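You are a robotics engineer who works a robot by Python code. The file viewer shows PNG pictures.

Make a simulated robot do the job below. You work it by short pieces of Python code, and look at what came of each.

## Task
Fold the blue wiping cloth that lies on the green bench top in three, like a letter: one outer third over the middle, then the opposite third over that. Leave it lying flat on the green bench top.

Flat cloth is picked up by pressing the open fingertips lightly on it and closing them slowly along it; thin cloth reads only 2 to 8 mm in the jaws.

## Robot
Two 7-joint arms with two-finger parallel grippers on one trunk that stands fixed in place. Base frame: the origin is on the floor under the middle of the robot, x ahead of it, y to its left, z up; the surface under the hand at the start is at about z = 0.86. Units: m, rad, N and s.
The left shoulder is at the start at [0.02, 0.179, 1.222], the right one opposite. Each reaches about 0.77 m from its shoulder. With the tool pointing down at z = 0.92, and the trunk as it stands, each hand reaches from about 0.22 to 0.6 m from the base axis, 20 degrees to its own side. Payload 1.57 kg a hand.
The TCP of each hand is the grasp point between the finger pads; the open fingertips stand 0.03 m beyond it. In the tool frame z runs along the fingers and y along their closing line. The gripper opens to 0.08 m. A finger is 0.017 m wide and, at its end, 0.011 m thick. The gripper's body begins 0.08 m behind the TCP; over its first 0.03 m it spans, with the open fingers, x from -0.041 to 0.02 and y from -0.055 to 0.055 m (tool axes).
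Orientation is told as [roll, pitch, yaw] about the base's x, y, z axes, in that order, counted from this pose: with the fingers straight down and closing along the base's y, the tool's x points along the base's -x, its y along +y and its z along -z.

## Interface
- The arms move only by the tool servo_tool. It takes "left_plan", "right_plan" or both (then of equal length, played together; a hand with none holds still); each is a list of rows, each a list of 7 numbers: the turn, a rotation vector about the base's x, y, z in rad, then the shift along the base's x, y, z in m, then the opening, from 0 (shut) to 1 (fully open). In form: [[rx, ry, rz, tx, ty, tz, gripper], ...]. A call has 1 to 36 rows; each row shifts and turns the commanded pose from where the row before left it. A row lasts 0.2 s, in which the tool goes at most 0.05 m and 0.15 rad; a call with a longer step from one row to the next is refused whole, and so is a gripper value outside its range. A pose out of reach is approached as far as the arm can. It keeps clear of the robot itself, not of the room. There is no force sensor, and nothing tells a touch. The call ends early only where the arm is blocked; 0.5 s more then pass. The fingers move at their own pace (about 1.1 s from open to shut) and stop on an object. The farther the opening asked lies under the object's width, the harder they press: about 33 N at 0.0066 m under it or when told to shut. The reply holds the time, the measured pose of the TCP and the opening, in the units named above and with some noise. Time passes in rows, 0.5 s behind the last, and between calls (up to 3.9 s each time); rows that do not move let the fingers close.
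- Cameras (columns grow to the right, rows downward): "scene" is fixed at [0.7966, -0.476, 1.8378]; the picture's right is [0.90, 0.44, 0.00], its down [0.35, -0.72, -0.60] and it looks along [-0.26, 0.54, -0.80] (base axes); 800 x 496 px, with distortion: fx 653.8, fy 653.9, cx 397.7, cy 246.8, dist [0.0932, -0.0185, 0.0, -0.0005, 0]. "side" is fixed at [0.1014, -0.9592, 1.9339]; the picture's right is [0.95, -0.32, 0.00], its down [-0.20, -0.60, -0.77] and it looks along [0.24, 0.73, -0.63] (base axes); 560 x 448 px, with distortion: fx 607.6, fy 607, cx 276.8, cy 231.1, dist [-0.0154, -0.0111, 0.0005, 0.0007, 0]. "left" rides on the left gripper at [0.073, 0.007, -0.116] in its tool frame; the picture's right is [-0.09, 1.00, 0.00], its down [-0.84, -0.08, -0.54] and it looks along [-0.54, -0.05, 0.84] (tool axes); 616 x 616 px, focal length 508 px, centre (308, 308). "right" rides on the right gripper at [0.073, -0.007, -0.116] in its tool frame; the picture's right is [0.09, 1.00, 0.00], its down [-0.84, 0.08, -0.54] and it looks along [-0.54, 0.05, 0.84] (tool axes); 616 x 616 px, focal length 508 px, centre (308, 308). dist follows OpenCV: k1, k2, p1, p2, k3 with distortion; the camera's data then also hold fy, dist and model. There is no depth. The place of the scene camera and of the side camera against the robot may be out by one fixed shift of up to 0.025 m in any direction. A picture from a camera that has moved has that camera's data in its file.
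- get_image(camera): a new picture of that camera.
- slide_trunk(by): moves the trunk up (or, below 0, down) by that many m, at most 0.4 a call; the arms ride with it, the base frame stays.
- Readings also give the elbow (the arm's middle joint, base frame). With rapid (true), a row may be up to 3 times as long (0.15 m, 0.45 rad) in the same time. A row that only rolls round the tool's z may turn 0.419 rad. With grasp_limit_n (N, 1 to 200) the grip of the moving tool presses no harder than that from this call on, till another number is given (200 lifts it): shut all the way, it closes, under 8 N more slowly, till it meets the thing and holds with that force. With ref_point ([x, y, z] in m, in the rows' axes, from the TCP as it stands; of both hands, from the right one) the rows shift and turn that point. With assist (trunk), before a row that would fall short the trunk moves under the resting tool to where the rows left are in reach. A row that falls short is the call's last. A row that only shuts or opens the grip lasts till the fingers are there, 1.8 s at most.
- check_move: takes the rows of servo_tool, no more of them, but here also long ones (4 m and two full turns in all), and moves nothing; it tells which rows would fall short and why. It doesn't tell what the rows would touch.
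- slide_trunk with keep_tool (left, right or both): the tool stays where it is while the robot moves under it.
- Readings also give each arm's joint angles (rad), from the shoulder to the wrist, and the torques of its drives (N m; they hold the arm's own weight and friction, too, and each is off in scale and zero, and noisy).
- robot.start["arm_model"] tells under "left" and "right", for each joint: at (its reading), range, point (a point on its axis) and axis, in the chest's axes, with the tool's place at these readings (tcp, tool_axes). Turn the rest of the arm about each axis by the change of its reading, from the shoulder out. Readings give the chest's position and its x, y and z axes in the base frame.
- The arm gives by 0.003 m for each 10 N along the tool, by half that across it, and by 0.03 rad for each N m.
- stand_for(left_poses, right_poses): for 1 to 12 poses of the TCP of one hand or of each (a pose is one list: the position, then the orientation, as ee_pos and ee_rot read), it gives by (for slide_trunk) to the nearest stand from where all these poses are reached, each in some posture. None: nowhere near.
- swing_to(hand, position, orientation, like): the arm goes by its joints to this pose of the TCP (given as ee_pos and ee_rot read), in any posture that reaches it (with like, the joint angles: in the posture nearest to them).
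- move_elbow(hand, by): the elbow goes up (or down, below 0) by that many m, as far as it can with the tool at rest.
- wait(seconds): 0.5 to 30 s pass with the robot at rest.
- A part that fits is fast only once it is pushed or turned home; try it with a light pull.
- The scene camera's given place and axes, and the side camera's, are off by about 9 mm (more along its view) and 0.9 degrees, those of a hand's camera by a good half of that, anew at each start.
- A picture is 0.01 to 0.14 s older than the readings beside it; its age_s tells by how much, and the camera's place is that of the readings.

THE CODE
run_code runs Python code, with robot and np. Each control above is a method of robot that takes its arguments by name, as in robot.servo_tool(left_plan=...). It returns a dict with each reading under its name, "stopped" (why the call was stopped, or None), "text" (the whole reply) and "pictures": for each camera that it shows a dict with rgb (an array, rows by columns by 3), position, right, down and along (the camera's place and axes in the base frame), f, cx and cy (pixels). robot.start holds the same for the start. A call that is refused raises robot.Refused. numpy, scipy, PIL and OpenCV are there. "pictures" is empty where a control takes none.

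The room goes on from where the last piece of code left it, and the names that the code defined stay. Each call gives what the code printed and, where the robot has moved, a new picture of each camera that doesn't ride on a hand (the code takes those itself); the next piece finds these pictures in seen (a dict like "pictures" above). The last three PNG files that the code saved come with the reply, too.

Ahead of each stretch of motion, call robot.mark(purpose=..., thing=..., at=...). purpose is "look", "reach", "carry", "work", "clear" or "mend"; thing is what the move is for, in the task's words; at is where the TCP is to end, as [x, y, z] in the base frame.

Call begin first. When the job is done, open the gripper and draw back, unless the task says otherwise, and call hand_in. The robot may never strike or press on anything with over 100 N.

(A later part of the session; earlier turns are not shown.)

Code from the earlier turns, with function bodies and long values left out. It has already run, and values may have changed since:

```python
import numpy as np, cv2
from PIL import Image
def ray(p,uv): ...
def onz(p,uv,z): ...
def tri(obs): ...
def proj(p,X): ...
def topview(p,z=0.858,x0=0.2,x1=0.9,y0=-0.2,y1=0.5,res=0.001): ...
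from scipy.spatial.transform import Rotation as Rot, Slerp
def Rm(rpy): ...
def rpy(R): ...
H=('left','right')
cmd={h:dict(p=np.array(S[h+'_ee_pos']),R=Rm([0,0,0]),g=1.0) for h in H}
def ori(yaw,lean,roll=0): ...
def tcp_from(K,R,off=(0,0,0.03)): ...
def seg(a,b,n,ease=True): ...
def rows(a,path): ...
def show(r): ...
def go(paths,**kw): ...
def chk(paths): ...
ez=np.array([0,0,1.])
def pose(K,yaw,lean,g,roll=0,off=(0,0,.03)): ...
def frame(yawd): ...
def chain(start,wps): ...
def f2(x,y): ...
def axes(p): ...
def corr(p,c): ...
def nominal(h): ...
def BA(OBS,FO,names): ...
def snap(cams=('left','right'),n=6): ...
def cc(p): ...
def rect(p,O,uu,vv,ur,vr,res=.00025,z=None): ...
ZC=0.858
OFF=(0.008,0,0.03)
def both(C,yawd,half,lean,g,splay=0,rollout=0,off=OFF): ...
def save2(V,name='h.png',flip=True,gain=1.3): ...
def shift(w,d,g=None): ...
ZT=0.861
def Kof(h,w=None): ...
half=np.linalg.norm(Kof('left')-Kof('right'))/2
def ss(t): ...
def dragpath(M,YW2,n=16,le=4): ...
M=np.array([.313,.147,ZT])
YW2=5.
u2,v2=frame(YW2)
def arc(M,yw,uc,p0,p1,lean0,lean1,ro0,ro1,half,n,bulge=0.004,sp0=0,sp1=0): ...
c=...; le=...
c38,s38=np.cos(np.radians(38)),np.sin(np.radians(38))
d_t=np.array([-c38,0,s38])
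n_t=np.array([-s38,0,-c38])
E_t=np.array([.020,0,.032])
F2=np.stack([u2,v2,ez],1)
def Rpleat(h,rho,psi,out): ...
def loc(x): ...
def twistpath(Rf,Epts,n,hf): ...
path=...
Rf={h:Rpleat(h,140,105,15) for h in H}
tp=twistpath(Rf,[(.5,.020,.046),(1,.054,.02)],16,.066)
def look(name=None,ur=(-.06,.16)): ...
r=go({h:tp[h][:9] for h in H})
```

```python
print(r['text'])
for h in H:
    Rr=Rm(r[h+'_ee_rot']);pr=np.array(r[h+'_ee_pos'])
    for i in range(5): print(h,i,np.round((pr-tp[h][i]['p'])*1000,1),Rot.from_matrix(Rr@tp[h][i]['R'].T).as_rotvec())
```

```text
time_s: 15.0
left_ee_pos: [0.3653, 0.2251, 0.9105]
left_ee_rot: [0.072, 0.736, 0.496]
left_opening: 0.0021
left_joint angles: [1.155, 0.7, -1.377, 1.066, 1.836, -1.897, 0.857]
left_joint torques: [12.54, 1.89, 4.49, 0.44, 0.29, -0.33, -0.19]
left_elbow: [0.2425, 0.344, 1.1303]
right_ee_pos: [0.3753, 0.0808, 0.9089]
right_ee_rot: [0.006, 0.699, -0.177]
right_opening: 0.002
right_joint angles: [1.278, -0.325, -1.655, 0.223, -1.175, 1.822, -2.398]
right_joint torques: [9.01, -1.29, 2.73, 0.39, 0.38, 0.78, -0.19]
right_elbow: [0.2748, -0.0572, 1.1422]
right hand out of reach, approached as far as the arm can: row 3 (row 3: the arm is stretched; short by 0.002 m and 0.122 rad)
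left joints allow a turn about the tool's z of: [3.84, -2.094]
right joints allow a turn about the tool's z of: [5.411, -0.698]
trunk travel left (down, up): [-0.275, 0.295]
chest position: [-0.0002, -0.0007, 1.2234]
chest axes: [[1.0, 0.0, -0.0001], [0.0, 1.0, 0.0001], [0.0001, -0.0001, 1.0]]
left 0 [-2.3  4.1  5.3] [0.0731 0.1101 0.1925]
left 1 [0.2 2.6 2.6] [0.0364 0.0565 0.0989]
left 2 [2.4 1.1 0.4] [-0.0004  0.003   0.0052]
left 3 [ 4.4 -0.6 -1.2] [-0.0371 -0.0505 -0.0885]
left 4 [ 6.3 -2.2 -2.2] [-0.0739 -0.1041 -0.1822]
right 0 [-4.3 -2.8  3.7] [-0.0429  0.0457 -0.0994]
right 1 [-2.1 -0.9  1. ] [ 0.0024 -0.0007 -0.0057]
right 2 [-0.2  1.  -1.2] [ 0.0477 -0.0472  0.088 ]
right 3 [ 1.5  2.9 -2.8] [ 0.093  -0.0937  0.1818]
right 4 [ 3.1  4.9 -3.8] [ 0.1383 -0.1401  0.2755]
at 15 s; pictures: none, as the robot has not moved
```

```python
cmd['left']=dict(tp['left'][2]);cmd['right']=dict(p=np.array(r['right_ee_pos']),R=Rm(r['right_ee_rot']),g=0)
from scipy.interpolate import PchipInterpolator as PI
def swing(a,b):
    ax=np.cross(a,b);s=np.linalg.norm(ax)
    return np.eye(3) if s<1e-9 else Rot.from_rotvec(ax/s*np.arctan2(s,a@b)).as_matrix()
def twistpath2(Rf,Epts,n,hf,zfast=0.6):
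    path={}
    for h in H:
        s_=1 if h=='left' else -1
        Ra=cmd[h]['R'];za,zb=Ra[:,2],Rf[h][:,2];Sw=Rot.from_matrix(swing(za,zb)).as_rotvec()
        roll=Rot.from_matrix((Rot.from_rotvec(Sw).as_matrix()@Ra).T@Rf[h]).as_rotvec()
        E0=loc(cmd[h]['p']+Ra@E_t);k0=loc(Kof(h))[1]
        f=PI([0]+[e[0] for e in Epts],[[E0[0],E0[2]]]+[e[1:] for e in Epts]);path[h]=[]
        for i in range(1,n+1):
            t=i/n;tz=1-(1-t)**(1/zfast)
            R=Rot.from_rotvec(Sw*tz).as_matrix()@Ra@Rot.from_rotvec(roll*t).as_matrix();e=f(t)
            p=M+e[0]*u2+e[1]*ez-R@E_t
            p=p+v2*((k0*(1-t)+s_*hf*t)-loc(p+R@np.array(OFF))[1])
            path[h].append(dict(p=p,R=R,g=0))
    return path
Rf={h:Rpleat(h,140,110,8) for h in H}
for h in H: print(h,'E',loc(cmd[h]['p']+cmd[h]['R']@E_t),'K',loc(Kof(h)),'z',F2.T@cmd[h]['R'][:,2],F2.T@Rf[h][:,2])
tp=twistpath2(Rf,[(.5,.024,.043),(1,.054,.02)],15,.066,zfast=.5)
for h in H: print(np.round([np.linalg.norm(x[:3]) for x in rows(cmd[h],tp[h])],3))
def wrist(w,h): return np.linalg.norm(w['p']-0.21*w['R'][:,2]-np.array([.02,.179 if h=='left' else -.179,1.222]))
print(wrist(cmd['right'],'right'),np.round([wrist(w,'right') for w in tp['right']],3))
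c=chk(tp)
if 'every row' in c['text']:
    r=go({h:tp[h][:8] for h in H})
    V8=look()
```

```text
left E [0.0222 0.0603 0.0387] K [0.0317 0.0642 0.0322] z [-0.6418 -0.1967 -0.7412] [-0.3985 -0.6918 -0.6022]
right E [ 0.0217 -0.0618  0.0363] K [ 0.0318 -0.0646  0.0301] z [-0.6195  0.1739 -0.7655] [-0.3985  0.6918 -0.6022]
[0.128 0.125 0.123 0.12  0.118 0.115 0.113 0.111 0.11  0.108 0.107 0.106
 0.105 0.105 0.105]
[0.136 0.133 0.13  0.128 0.125 0.123 0.121 0.119 0.117 0.116 0.115 0.114
 0.113 0.112 0.112]
0.5626349872503065 [0.552 0.542 0.532 0.523 0.516 0.508 0.502 0.496 0.493 0.491 0.491 0.492
 0.495 0.499 0.504]
every row is in reach
left pos [0.3471 0.2395 0.911 ] err mm [ 2.9  0.4 -0.3] rot err [-0.0009 -0.0006  0.0018] open 0.0021
   q [0.981, 0.99, -1.253, 1.248, 2.129, -1.634, 1.627] tau [10.88, 4.62, 5.01, 0.48, 0.59, -0.3, -0.14] elbow [0.1737, 0.4103, 1.127]
right pos [0.3602 0.0621 0.9113] err mm [-0.5  0.2  0.1] rot err [0.002  0.0022 0.0051] open 0.0021
   q [1.173, 0.305, -1.515, 1.178, -1.025, 1.333, -1.206] tau [8.53, 0.47, 7.68, 1.56, 0.75, 0.28, -0.13] elbow [0.2865, -0.24, 1.1135]
t 17.2 stopped None chest [0.0012, 0.0009, 1.2213]
at 17 s; pictures: scene, side, h.png, t.png, s.png
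```

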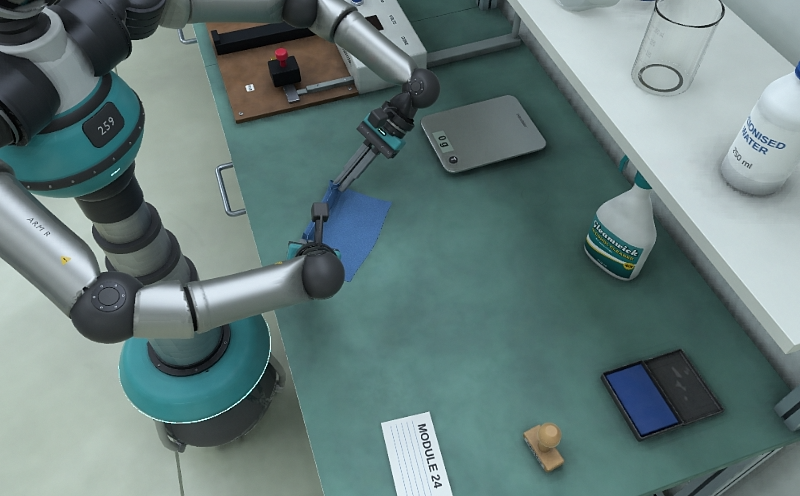

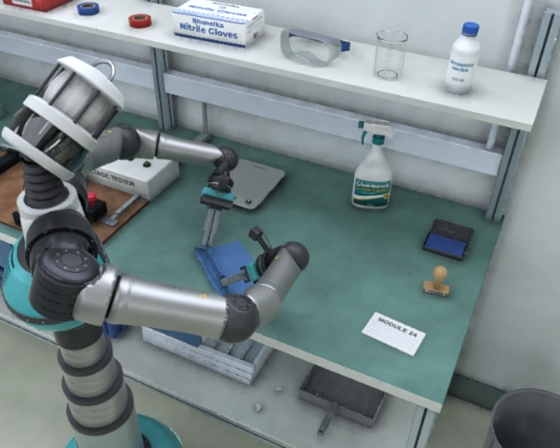

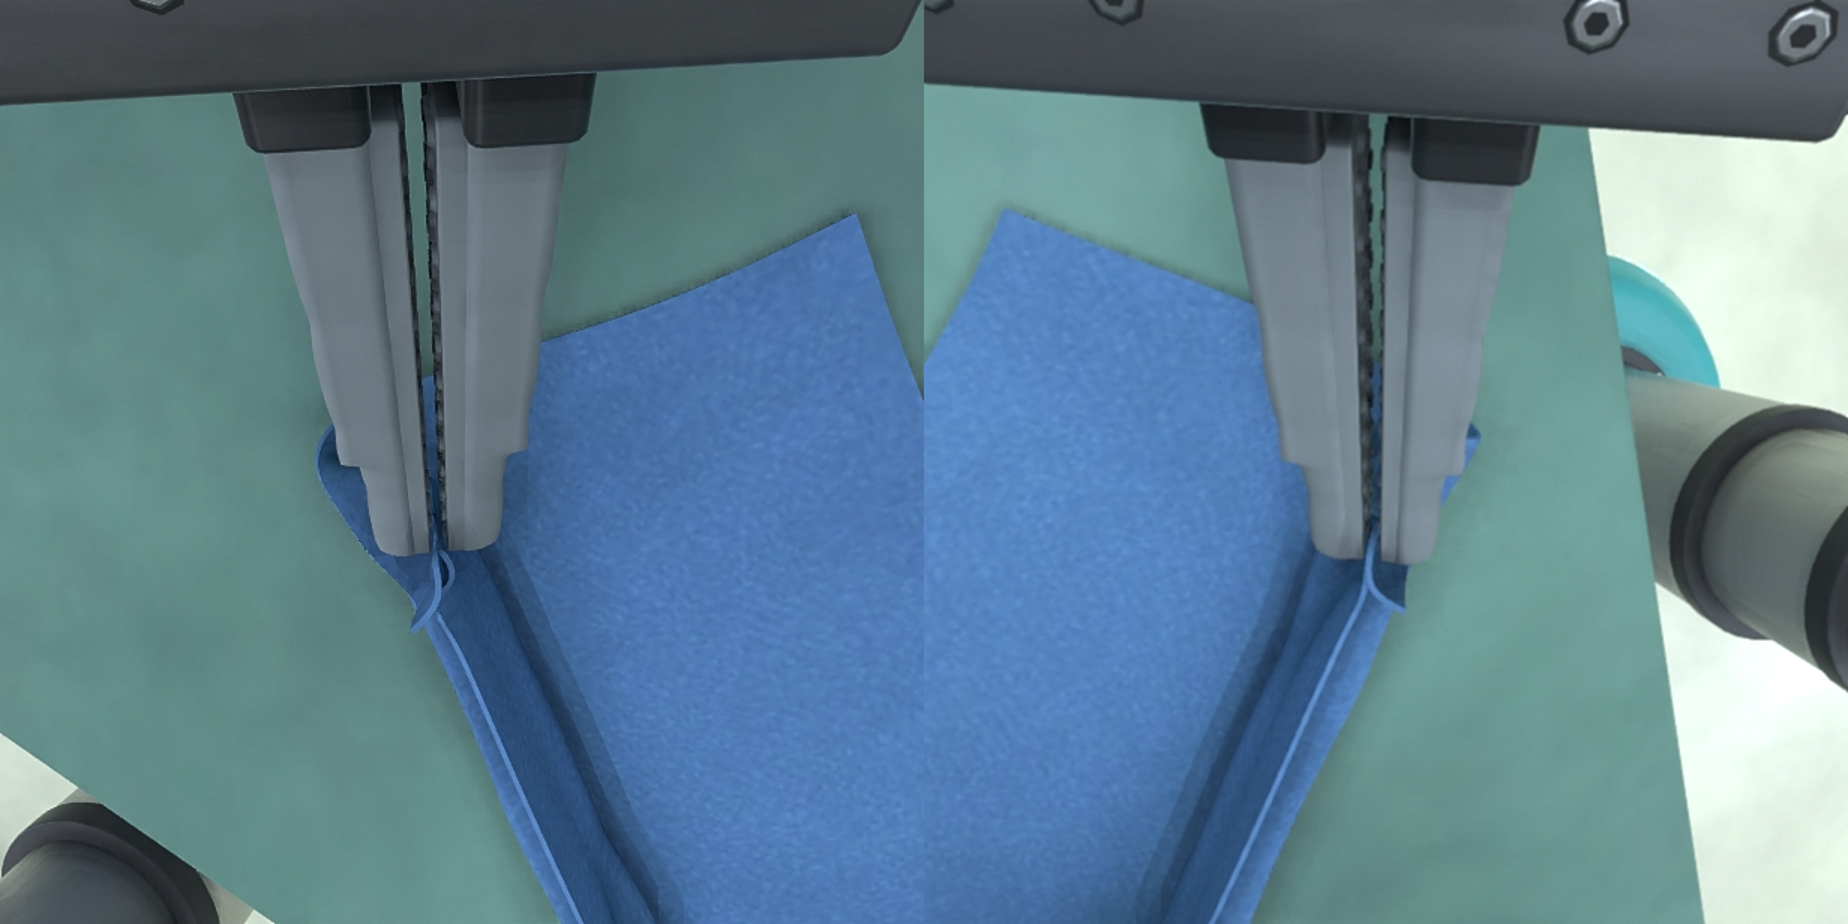

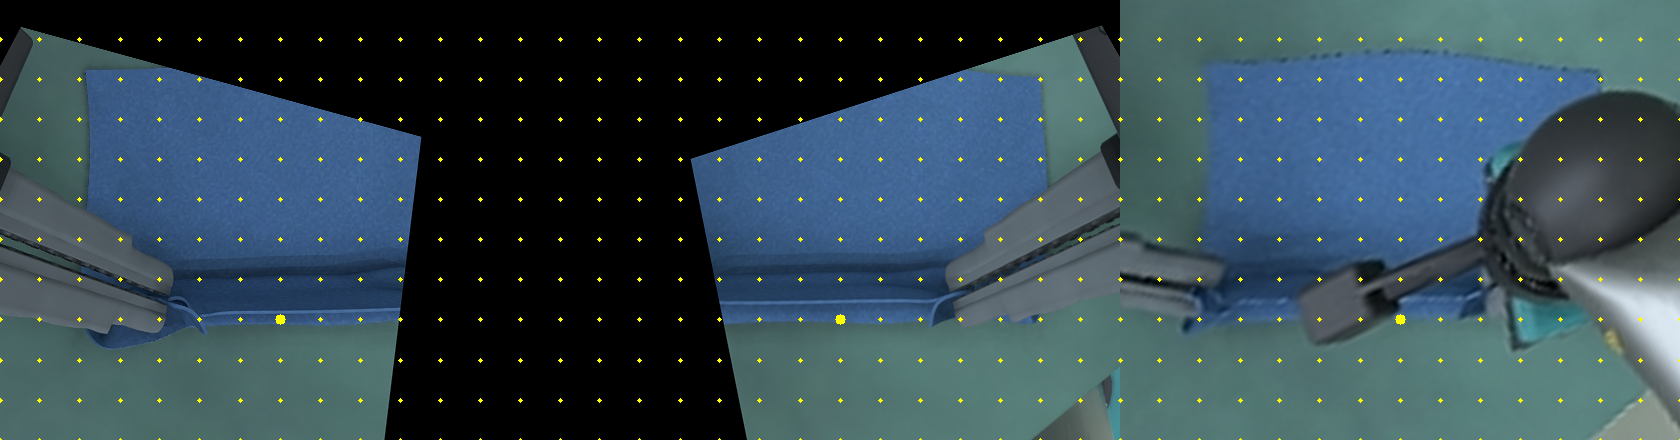

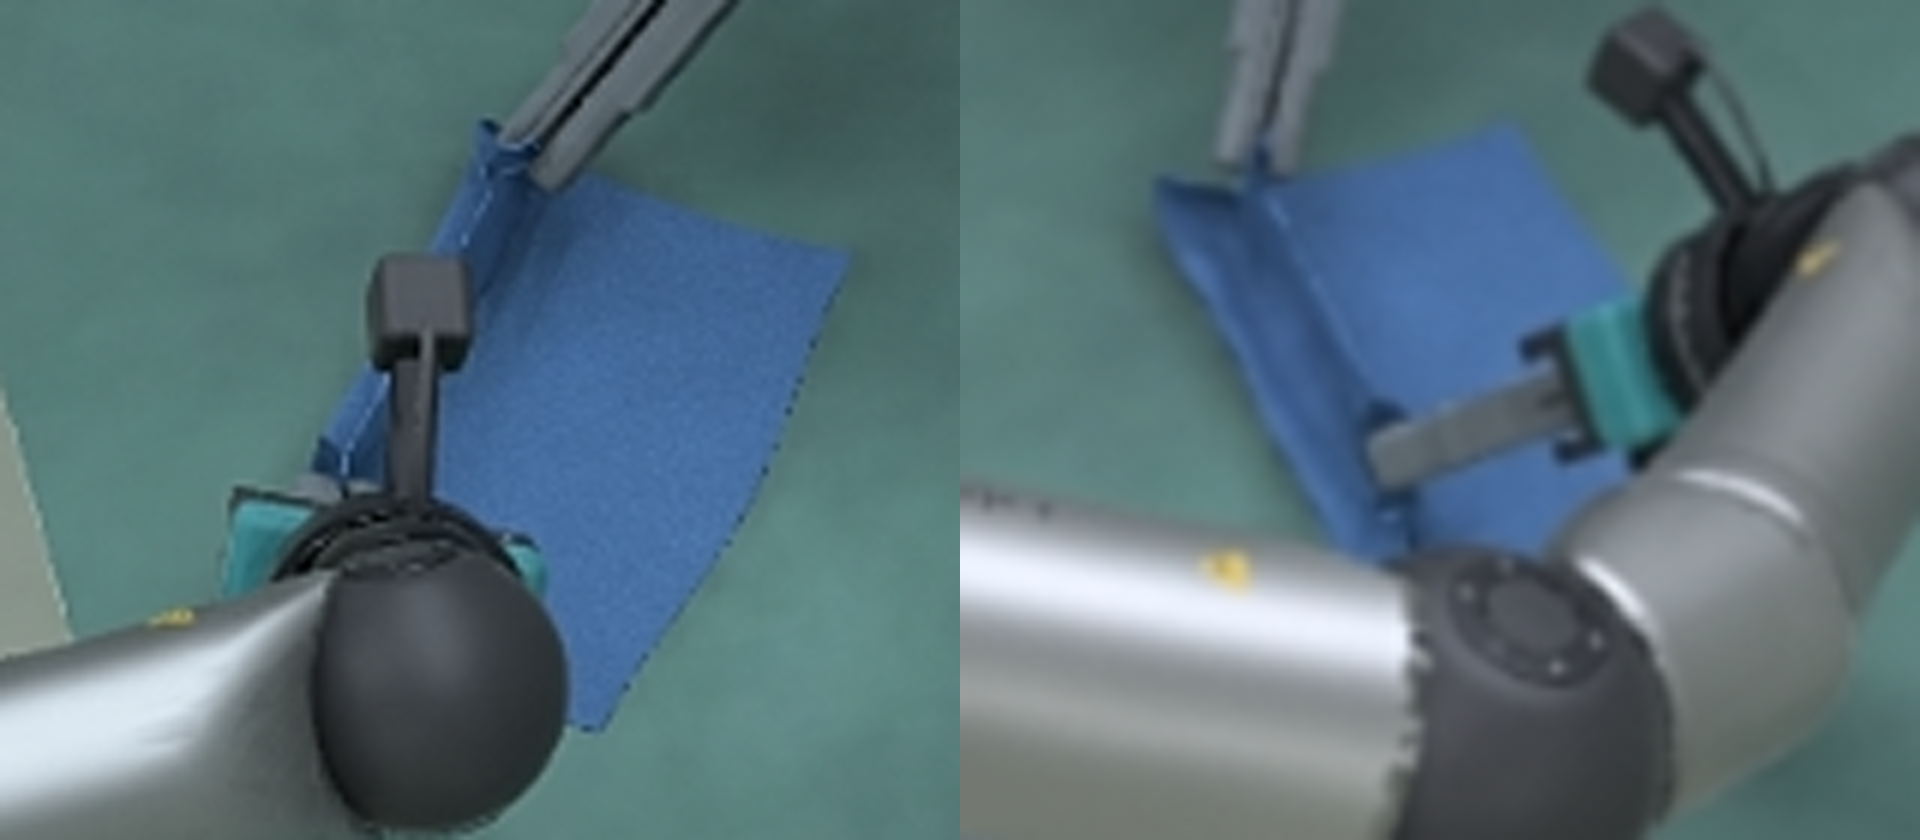

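```python
rest={h:[dict(w,p=w['p']-0.003*u2*(i+1)/7) for i,w in enumerate(tp[h][8:])] for h in H}
def lowest(w,g=0.002):
    pts=np.array([[x,s*(g/2+y),z] for x in(-.008,.008) for s in(-1,1) for y,z in((0,.03),(.006,.03),(.011,.025))])
    return (w['p']+pts@w['R'].T)[:,2].min()-ZT
print([round(lowest(w),4) for w in rest['left']])
r=go(rest)
V9=look()
```

```text
[np.float64(0.022), np.float64(0.0203), np.float64(0.0181), np.float64(0.0155), np.float64(0.0125), np.float64(0.0092), np.float64(0.0059)]
left pos [0.3563 0.2447 0.8931] err mm [ 0.8  1.5 -0.3] rot err [ 0.0006 -0.0052 -0.0026] open 0.0021
   q [0.972, 0.974, -1.328, 1.127, 2.25, -1.559, 2.224] tau [10.34, 5.69, 4.92, -0.03, 0.45, -0.43, -0.15] elbow [0.179, 0.405, 1.1233]
right pos [0.3707 0.06   0.8914] err mm [-0.9  0.4 -2. ] rot err [0.0007 0.0016 0.0021] open 0.0021
   q [1.141, 0.342, -1.567, 1.14, -0.909, 1.215, -0.552] tau [9.09, 0.63, 7.22, 1.63, 0.56, 0.42, -0.21] elbow [0.2775, -0.2493, 1.1041]
t 19.2 stopped None chest [0.0003, -0.0004, 1.2233]
at 19 s; pictures: scene, side, h.png, t.png, s.png
```

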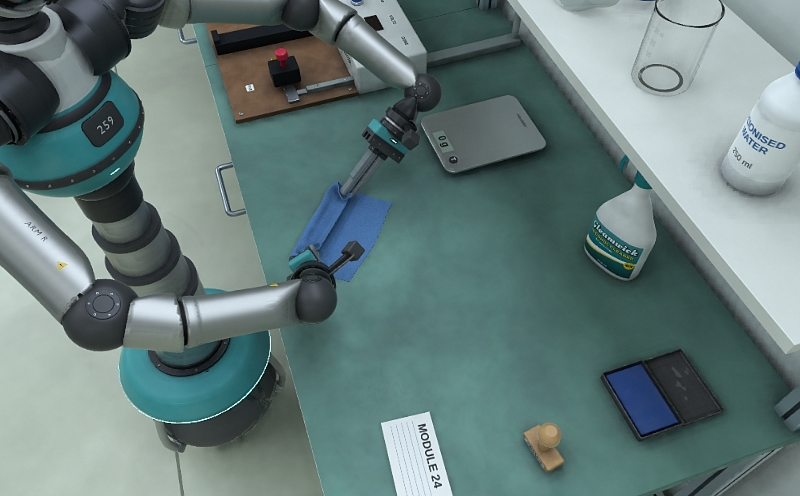

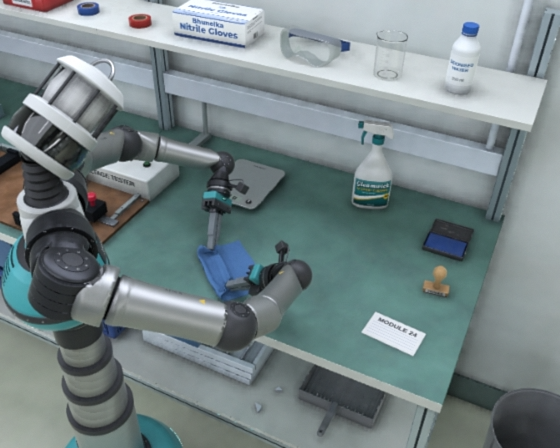

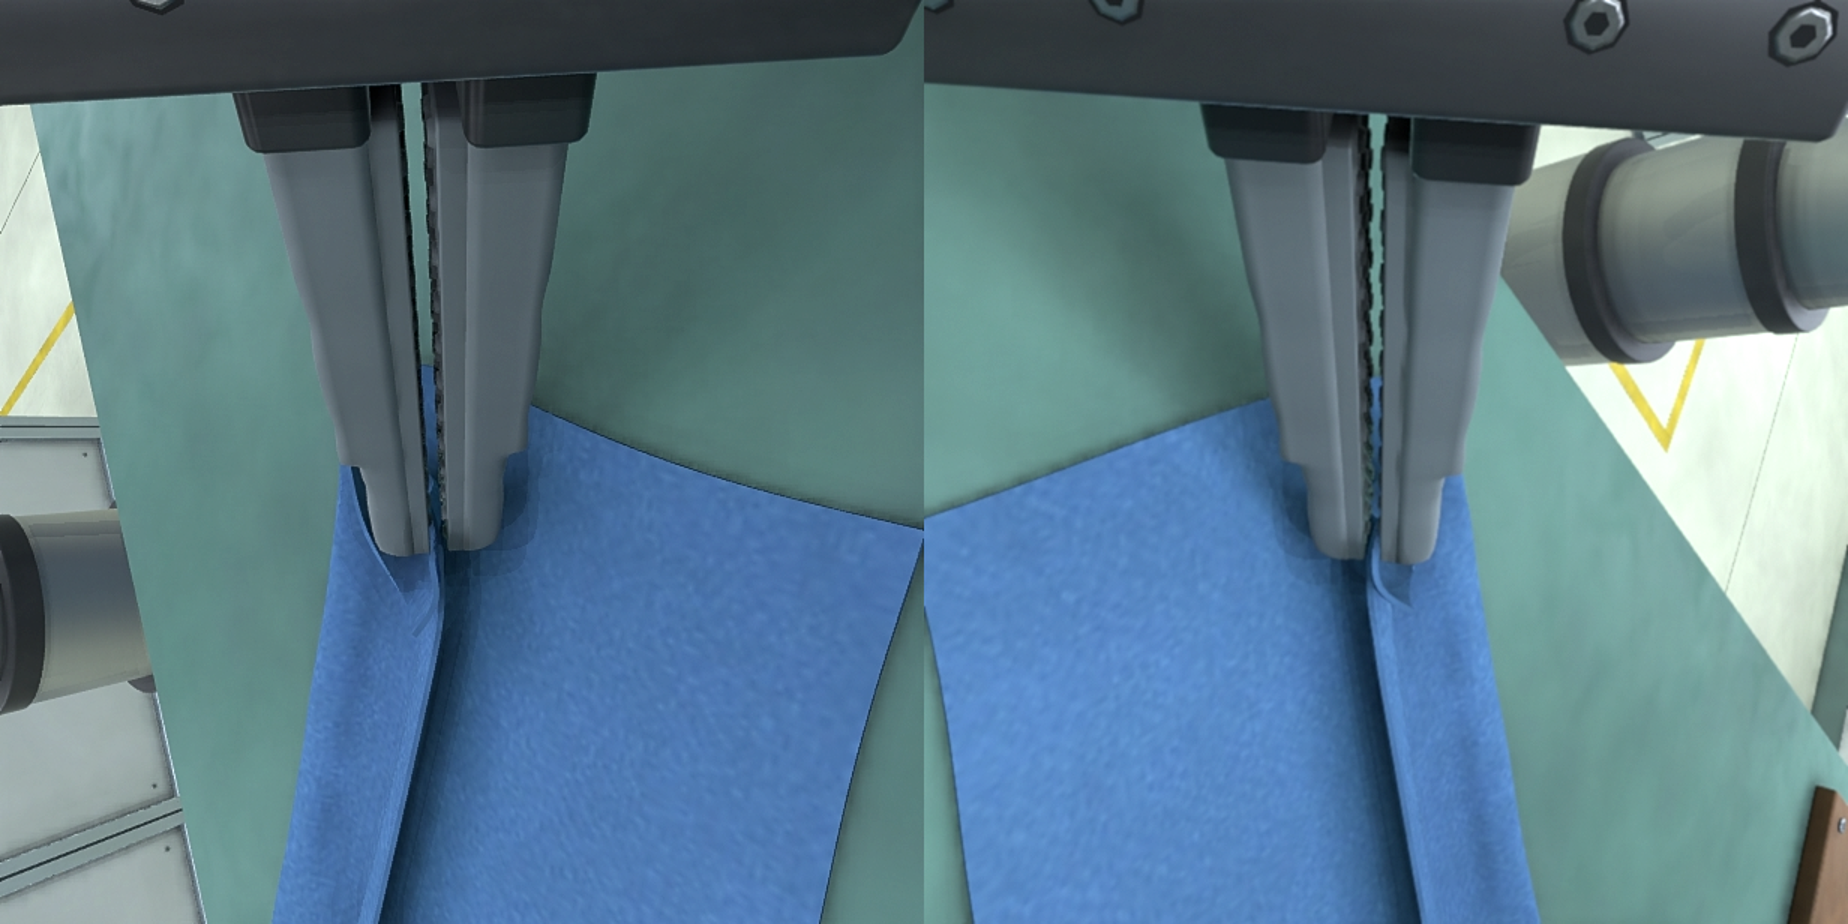

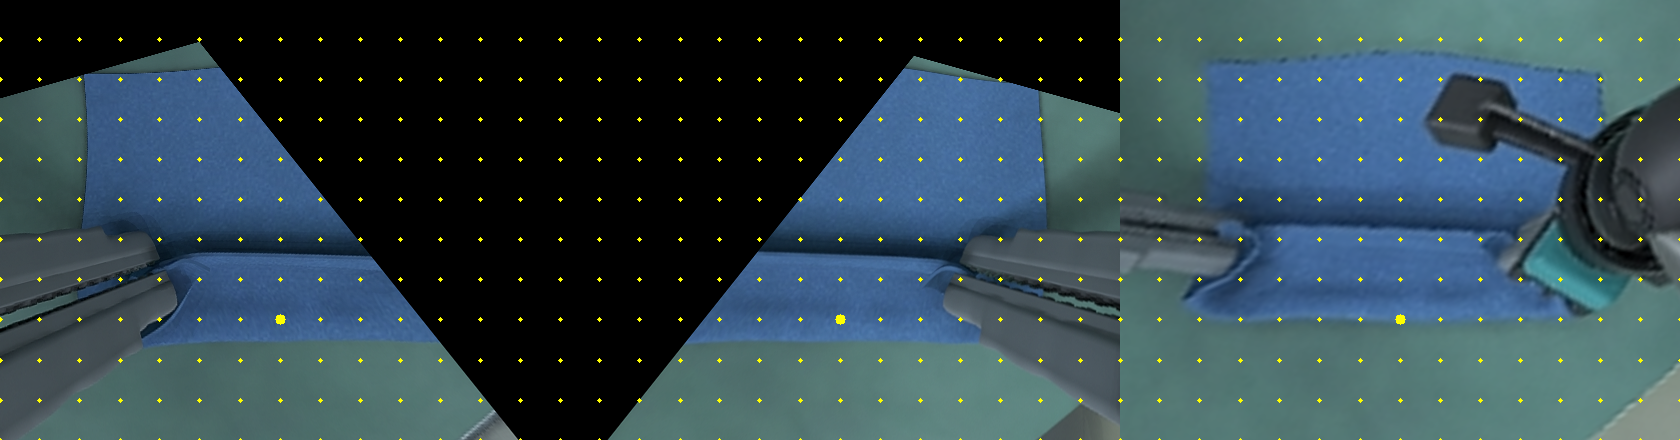

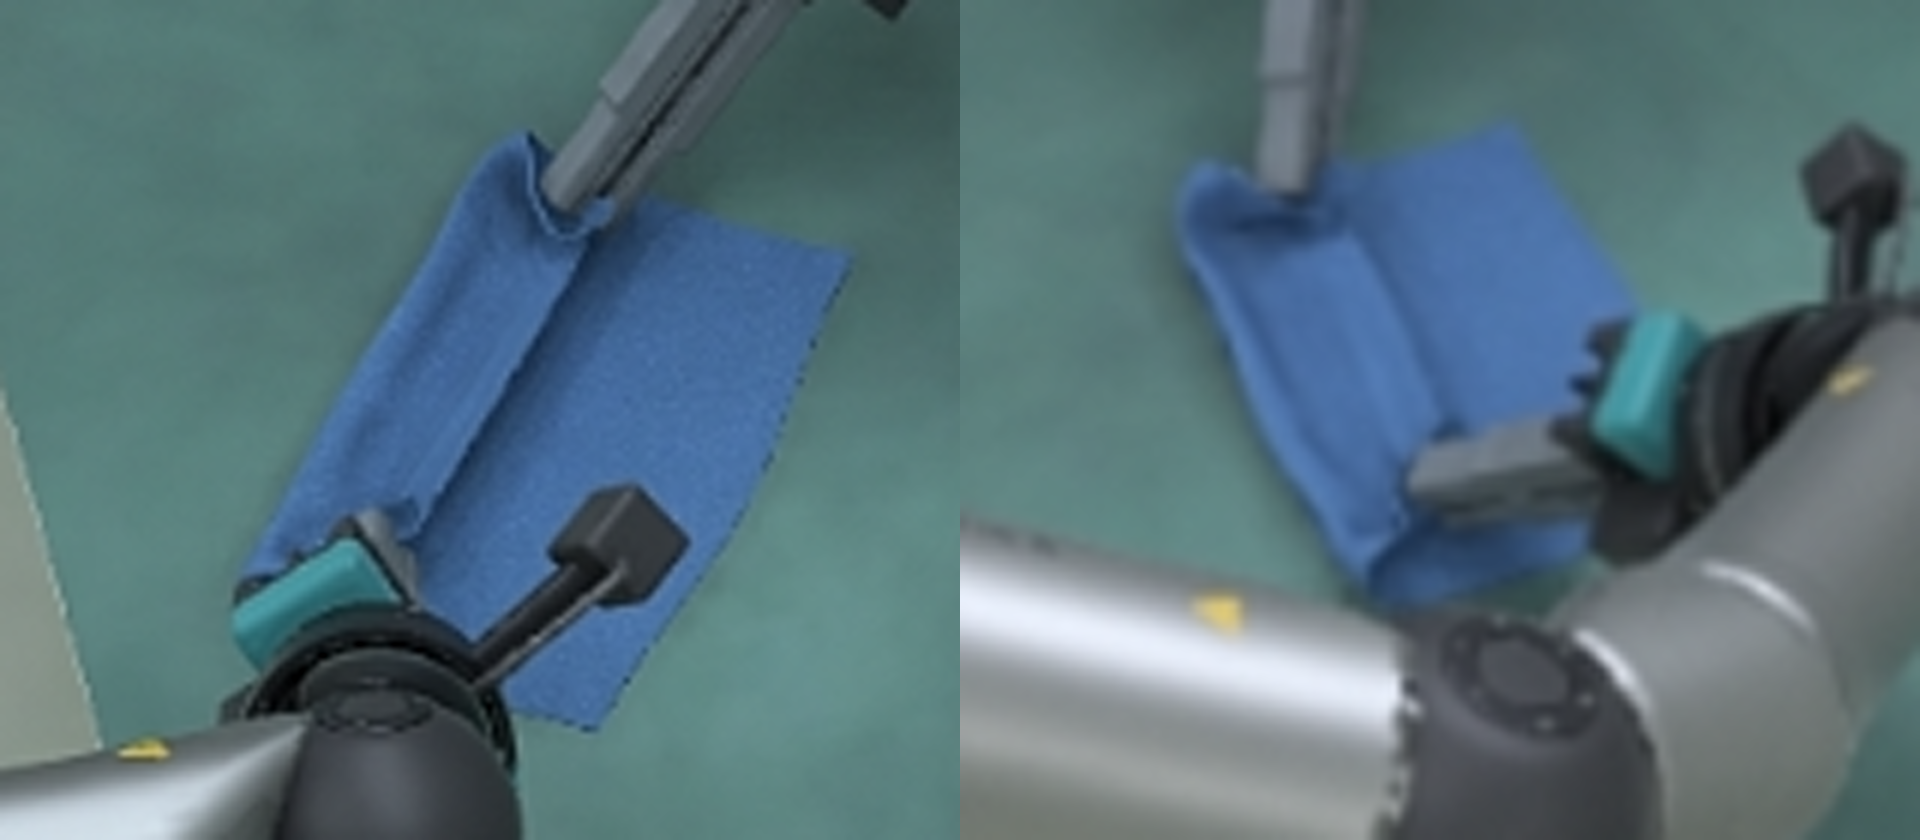

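```python
def release(gap=0.022,outw=0.05,up=0.012,fw=0.004,n1=3,n2=6):
    path={}
    for h in H:
        s_=1 if h=='left' else -1;a=cmd[h];y=a['R'][:,1]*np.sign(a['R'][2,1])
        b=dict(p=a['p']+y*(gap-.002)/2+s_*v2*0.004,R=a['R'],g=gap/.08)
        c=dict(p=b['p']+s_*v2*outw+up*ez+fw*u2,R=a['R'],g=.375)
        path[h]=seg(dict(a,g=.025),b,n1,ease=False)+seg(b,c,n2)
    return path
rp=release()
print([round(lowest(w,w['g']*.08),4) for w in rp['left']])
c=chk(rp)
robot.mark(purpose='clear',thing='first third of the blue wiping cloth',at=[float(x) for x in rp['left'][-1]['p']])
r=go(rp)
V10=look()
```

```text
[np.float64(0.0059), np.float64(0.0059), np.float64(0.0059), np.float64(0.007), np.float64(0.0086), np.float64(0.0105), np.float64(0.0123), np.float64(0.0139), np.float64(0.015)]
every row is in reach
left pos [0.35   0.2943 0.9119] err mm [ 1.4  0.  -0.7] rot err [0.0031 0.0019 0.0014] open 0.0291
   q [0.995, 1.026, -1.304, 1.025, 2.246, -1.695, 2.143] tau [10.71, 4.79, 4.54, 0.25, 0.69, -0.34, -0.15] elbow [0.1723, 0.4129, 1.1323]
right pos [0.3736 0.0081 0.9115] err mm [-0.  -0.  -1.1] rot err [0.0007 0.0016 0.0021] open 0.0301
   q [1.166, 0.492, -1.545, 1.241, -0.894, 1.274, -0.565] tau [8.86, 0.69, 7.95, 1.58, 0.79, 0.3, -0.23] elbow [0.2686, -0.2929, 1.1186]
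t 21.9 stopped None chest [0.0003, -0.0004, 1.2233]
at 22 s; pictures: scene, side, h.png, t.png, s.png
```

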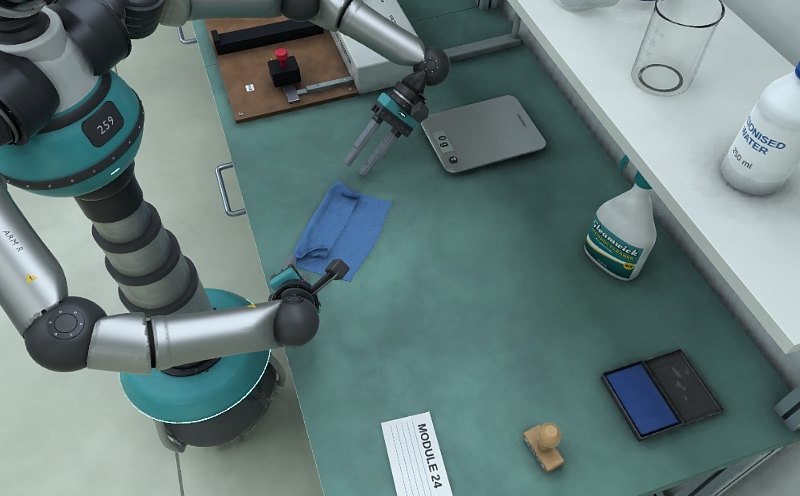

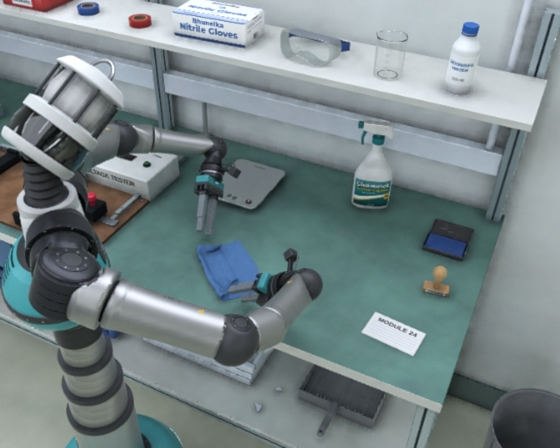

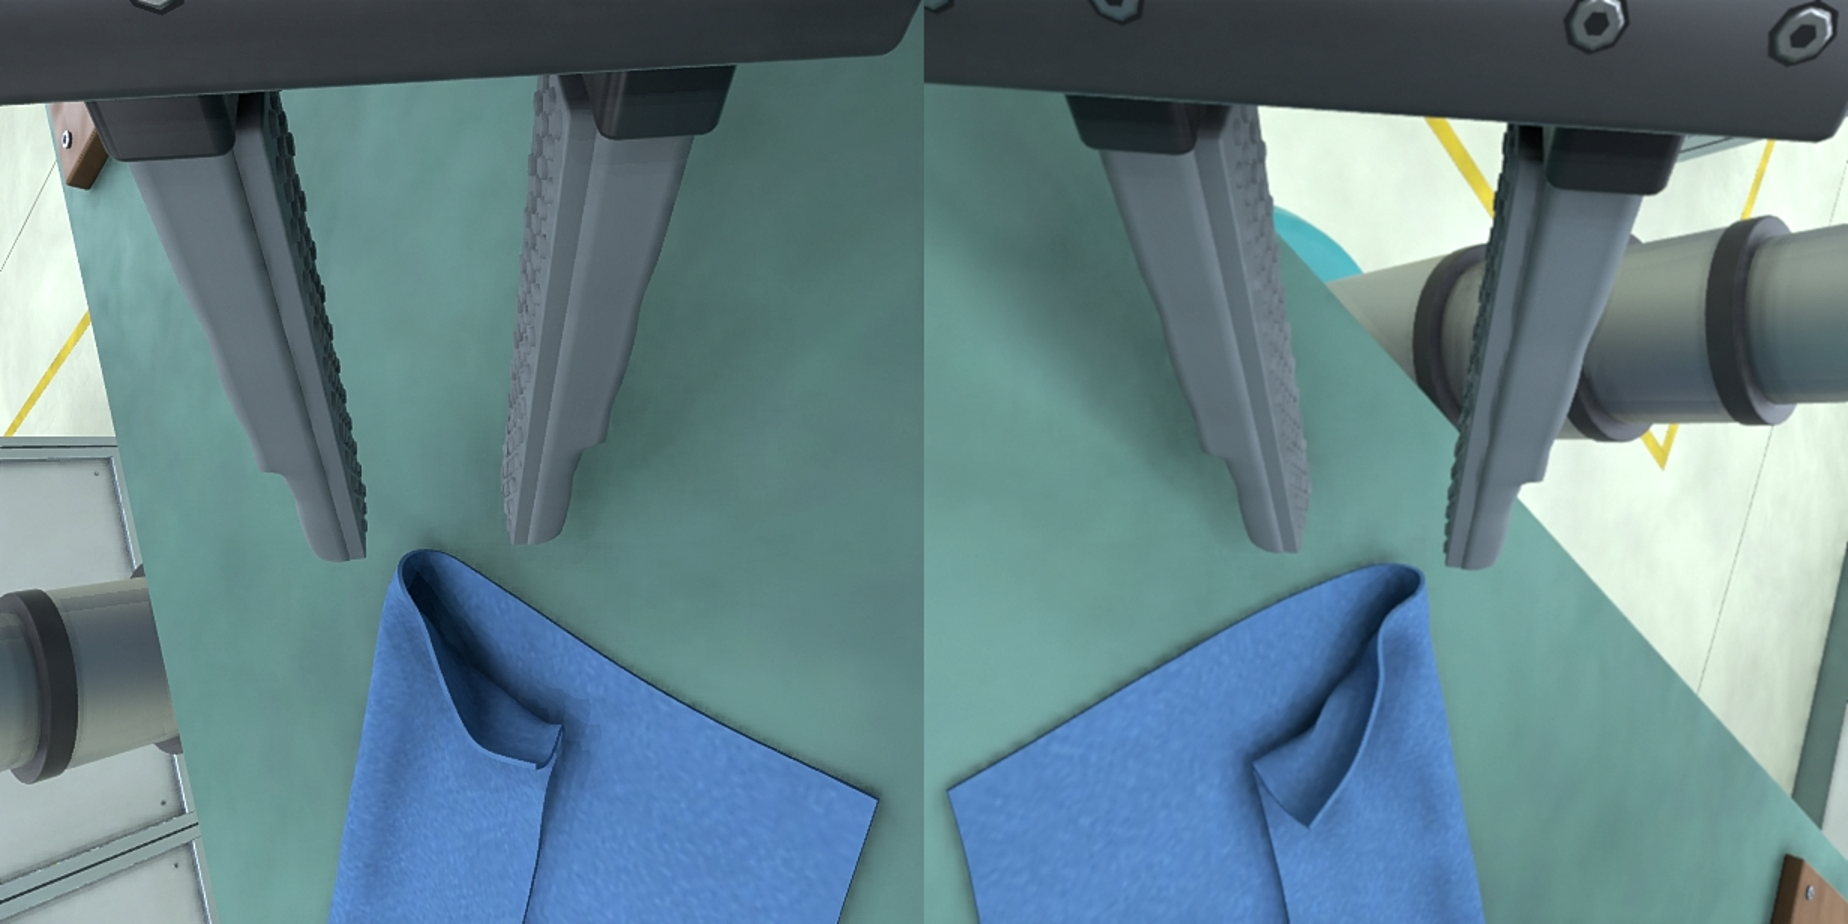

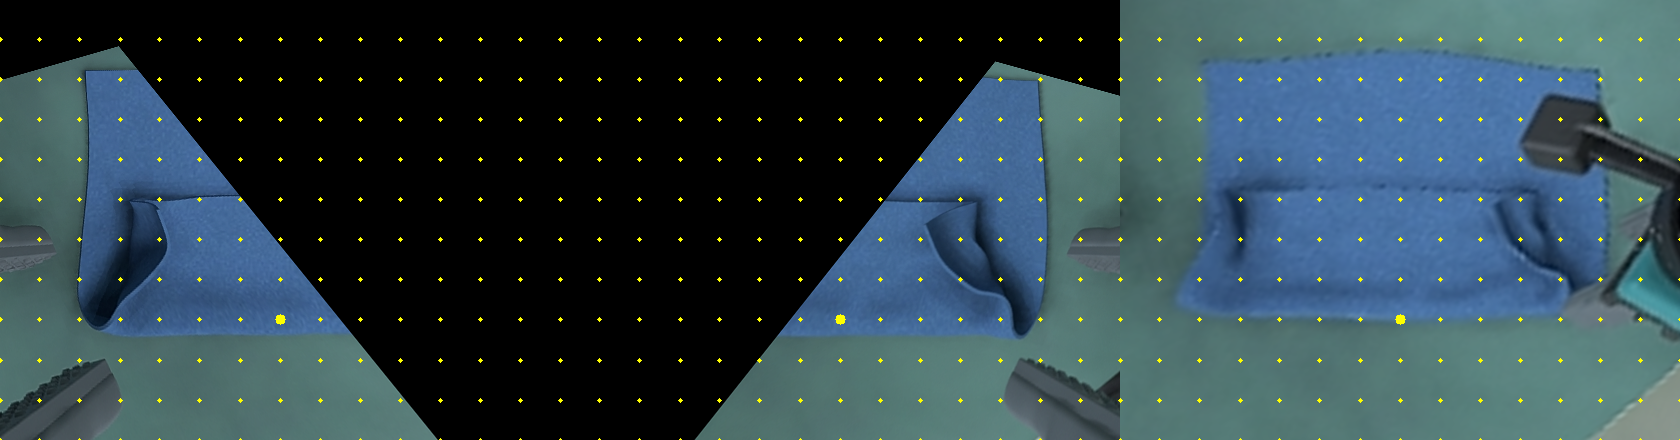

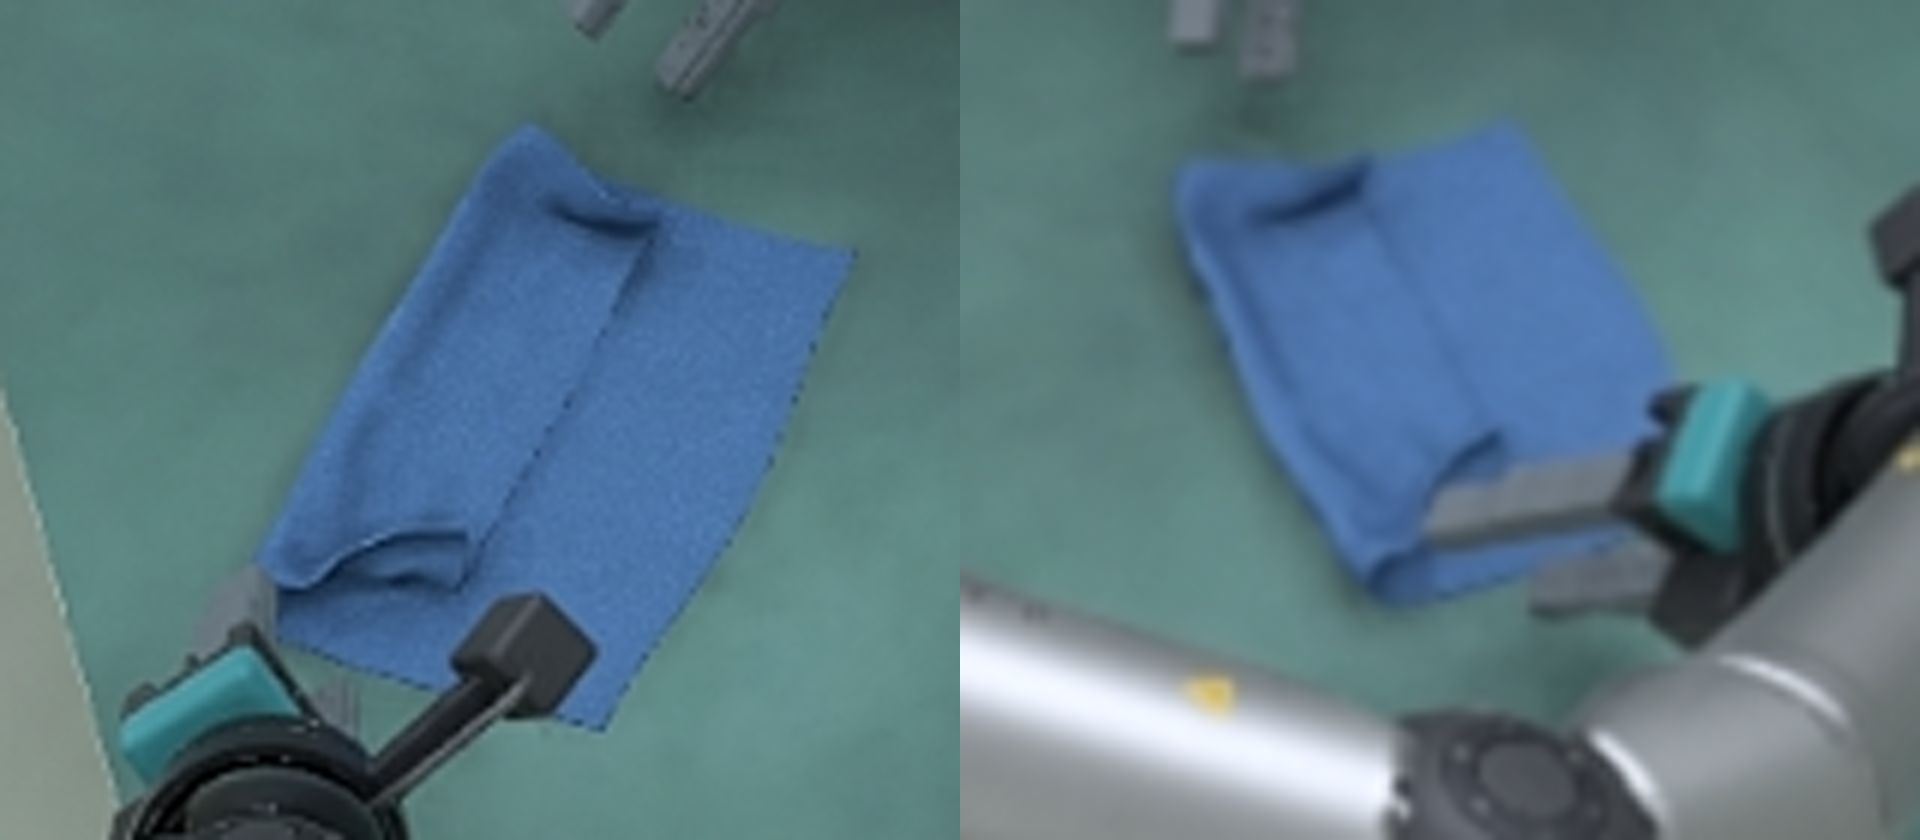

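```python
def crop(V,h,box,f=8,gain=1.4):
    im=V[h]['rgb'][::-1,::-1][box[1]:box[3],box[0]:box[2]]
    return np.clip(cv2.resize(im,None,fx=f,fy=f,interpolation=cv2.INTER_CUBIC)*gain,0,255).astype(np.uint8)
Vx=snap(('left','right','scene','side'),n=8)
Image.fromarray(np.hstack([crop(Vx,'left',(250,350,420,570),5),crop(Vx,'right',(190,350,360,570),5)])).save('h.png')
def avg(c,n=10):
    ps=[robot.get_image(camera=c)['pictures'][c]['rgb'] for i in range(n)];return np.mean(ps,0).astype(np.uint8)
a=cv2.resize(avg('scene')[175:285,285:395],None,fx=9,fy=9,interpolation=cv2.INTER_LANCZOS4)
b=cv2.resize(avg('side')[235:305,190:260],(990,990),interpolation=cv2.INTER_LANCZOS4)
Image.fromarray(np.hstack([a,b])).save('s.png')
```

```text
at 22 s; pictures: h.png, s.png
```

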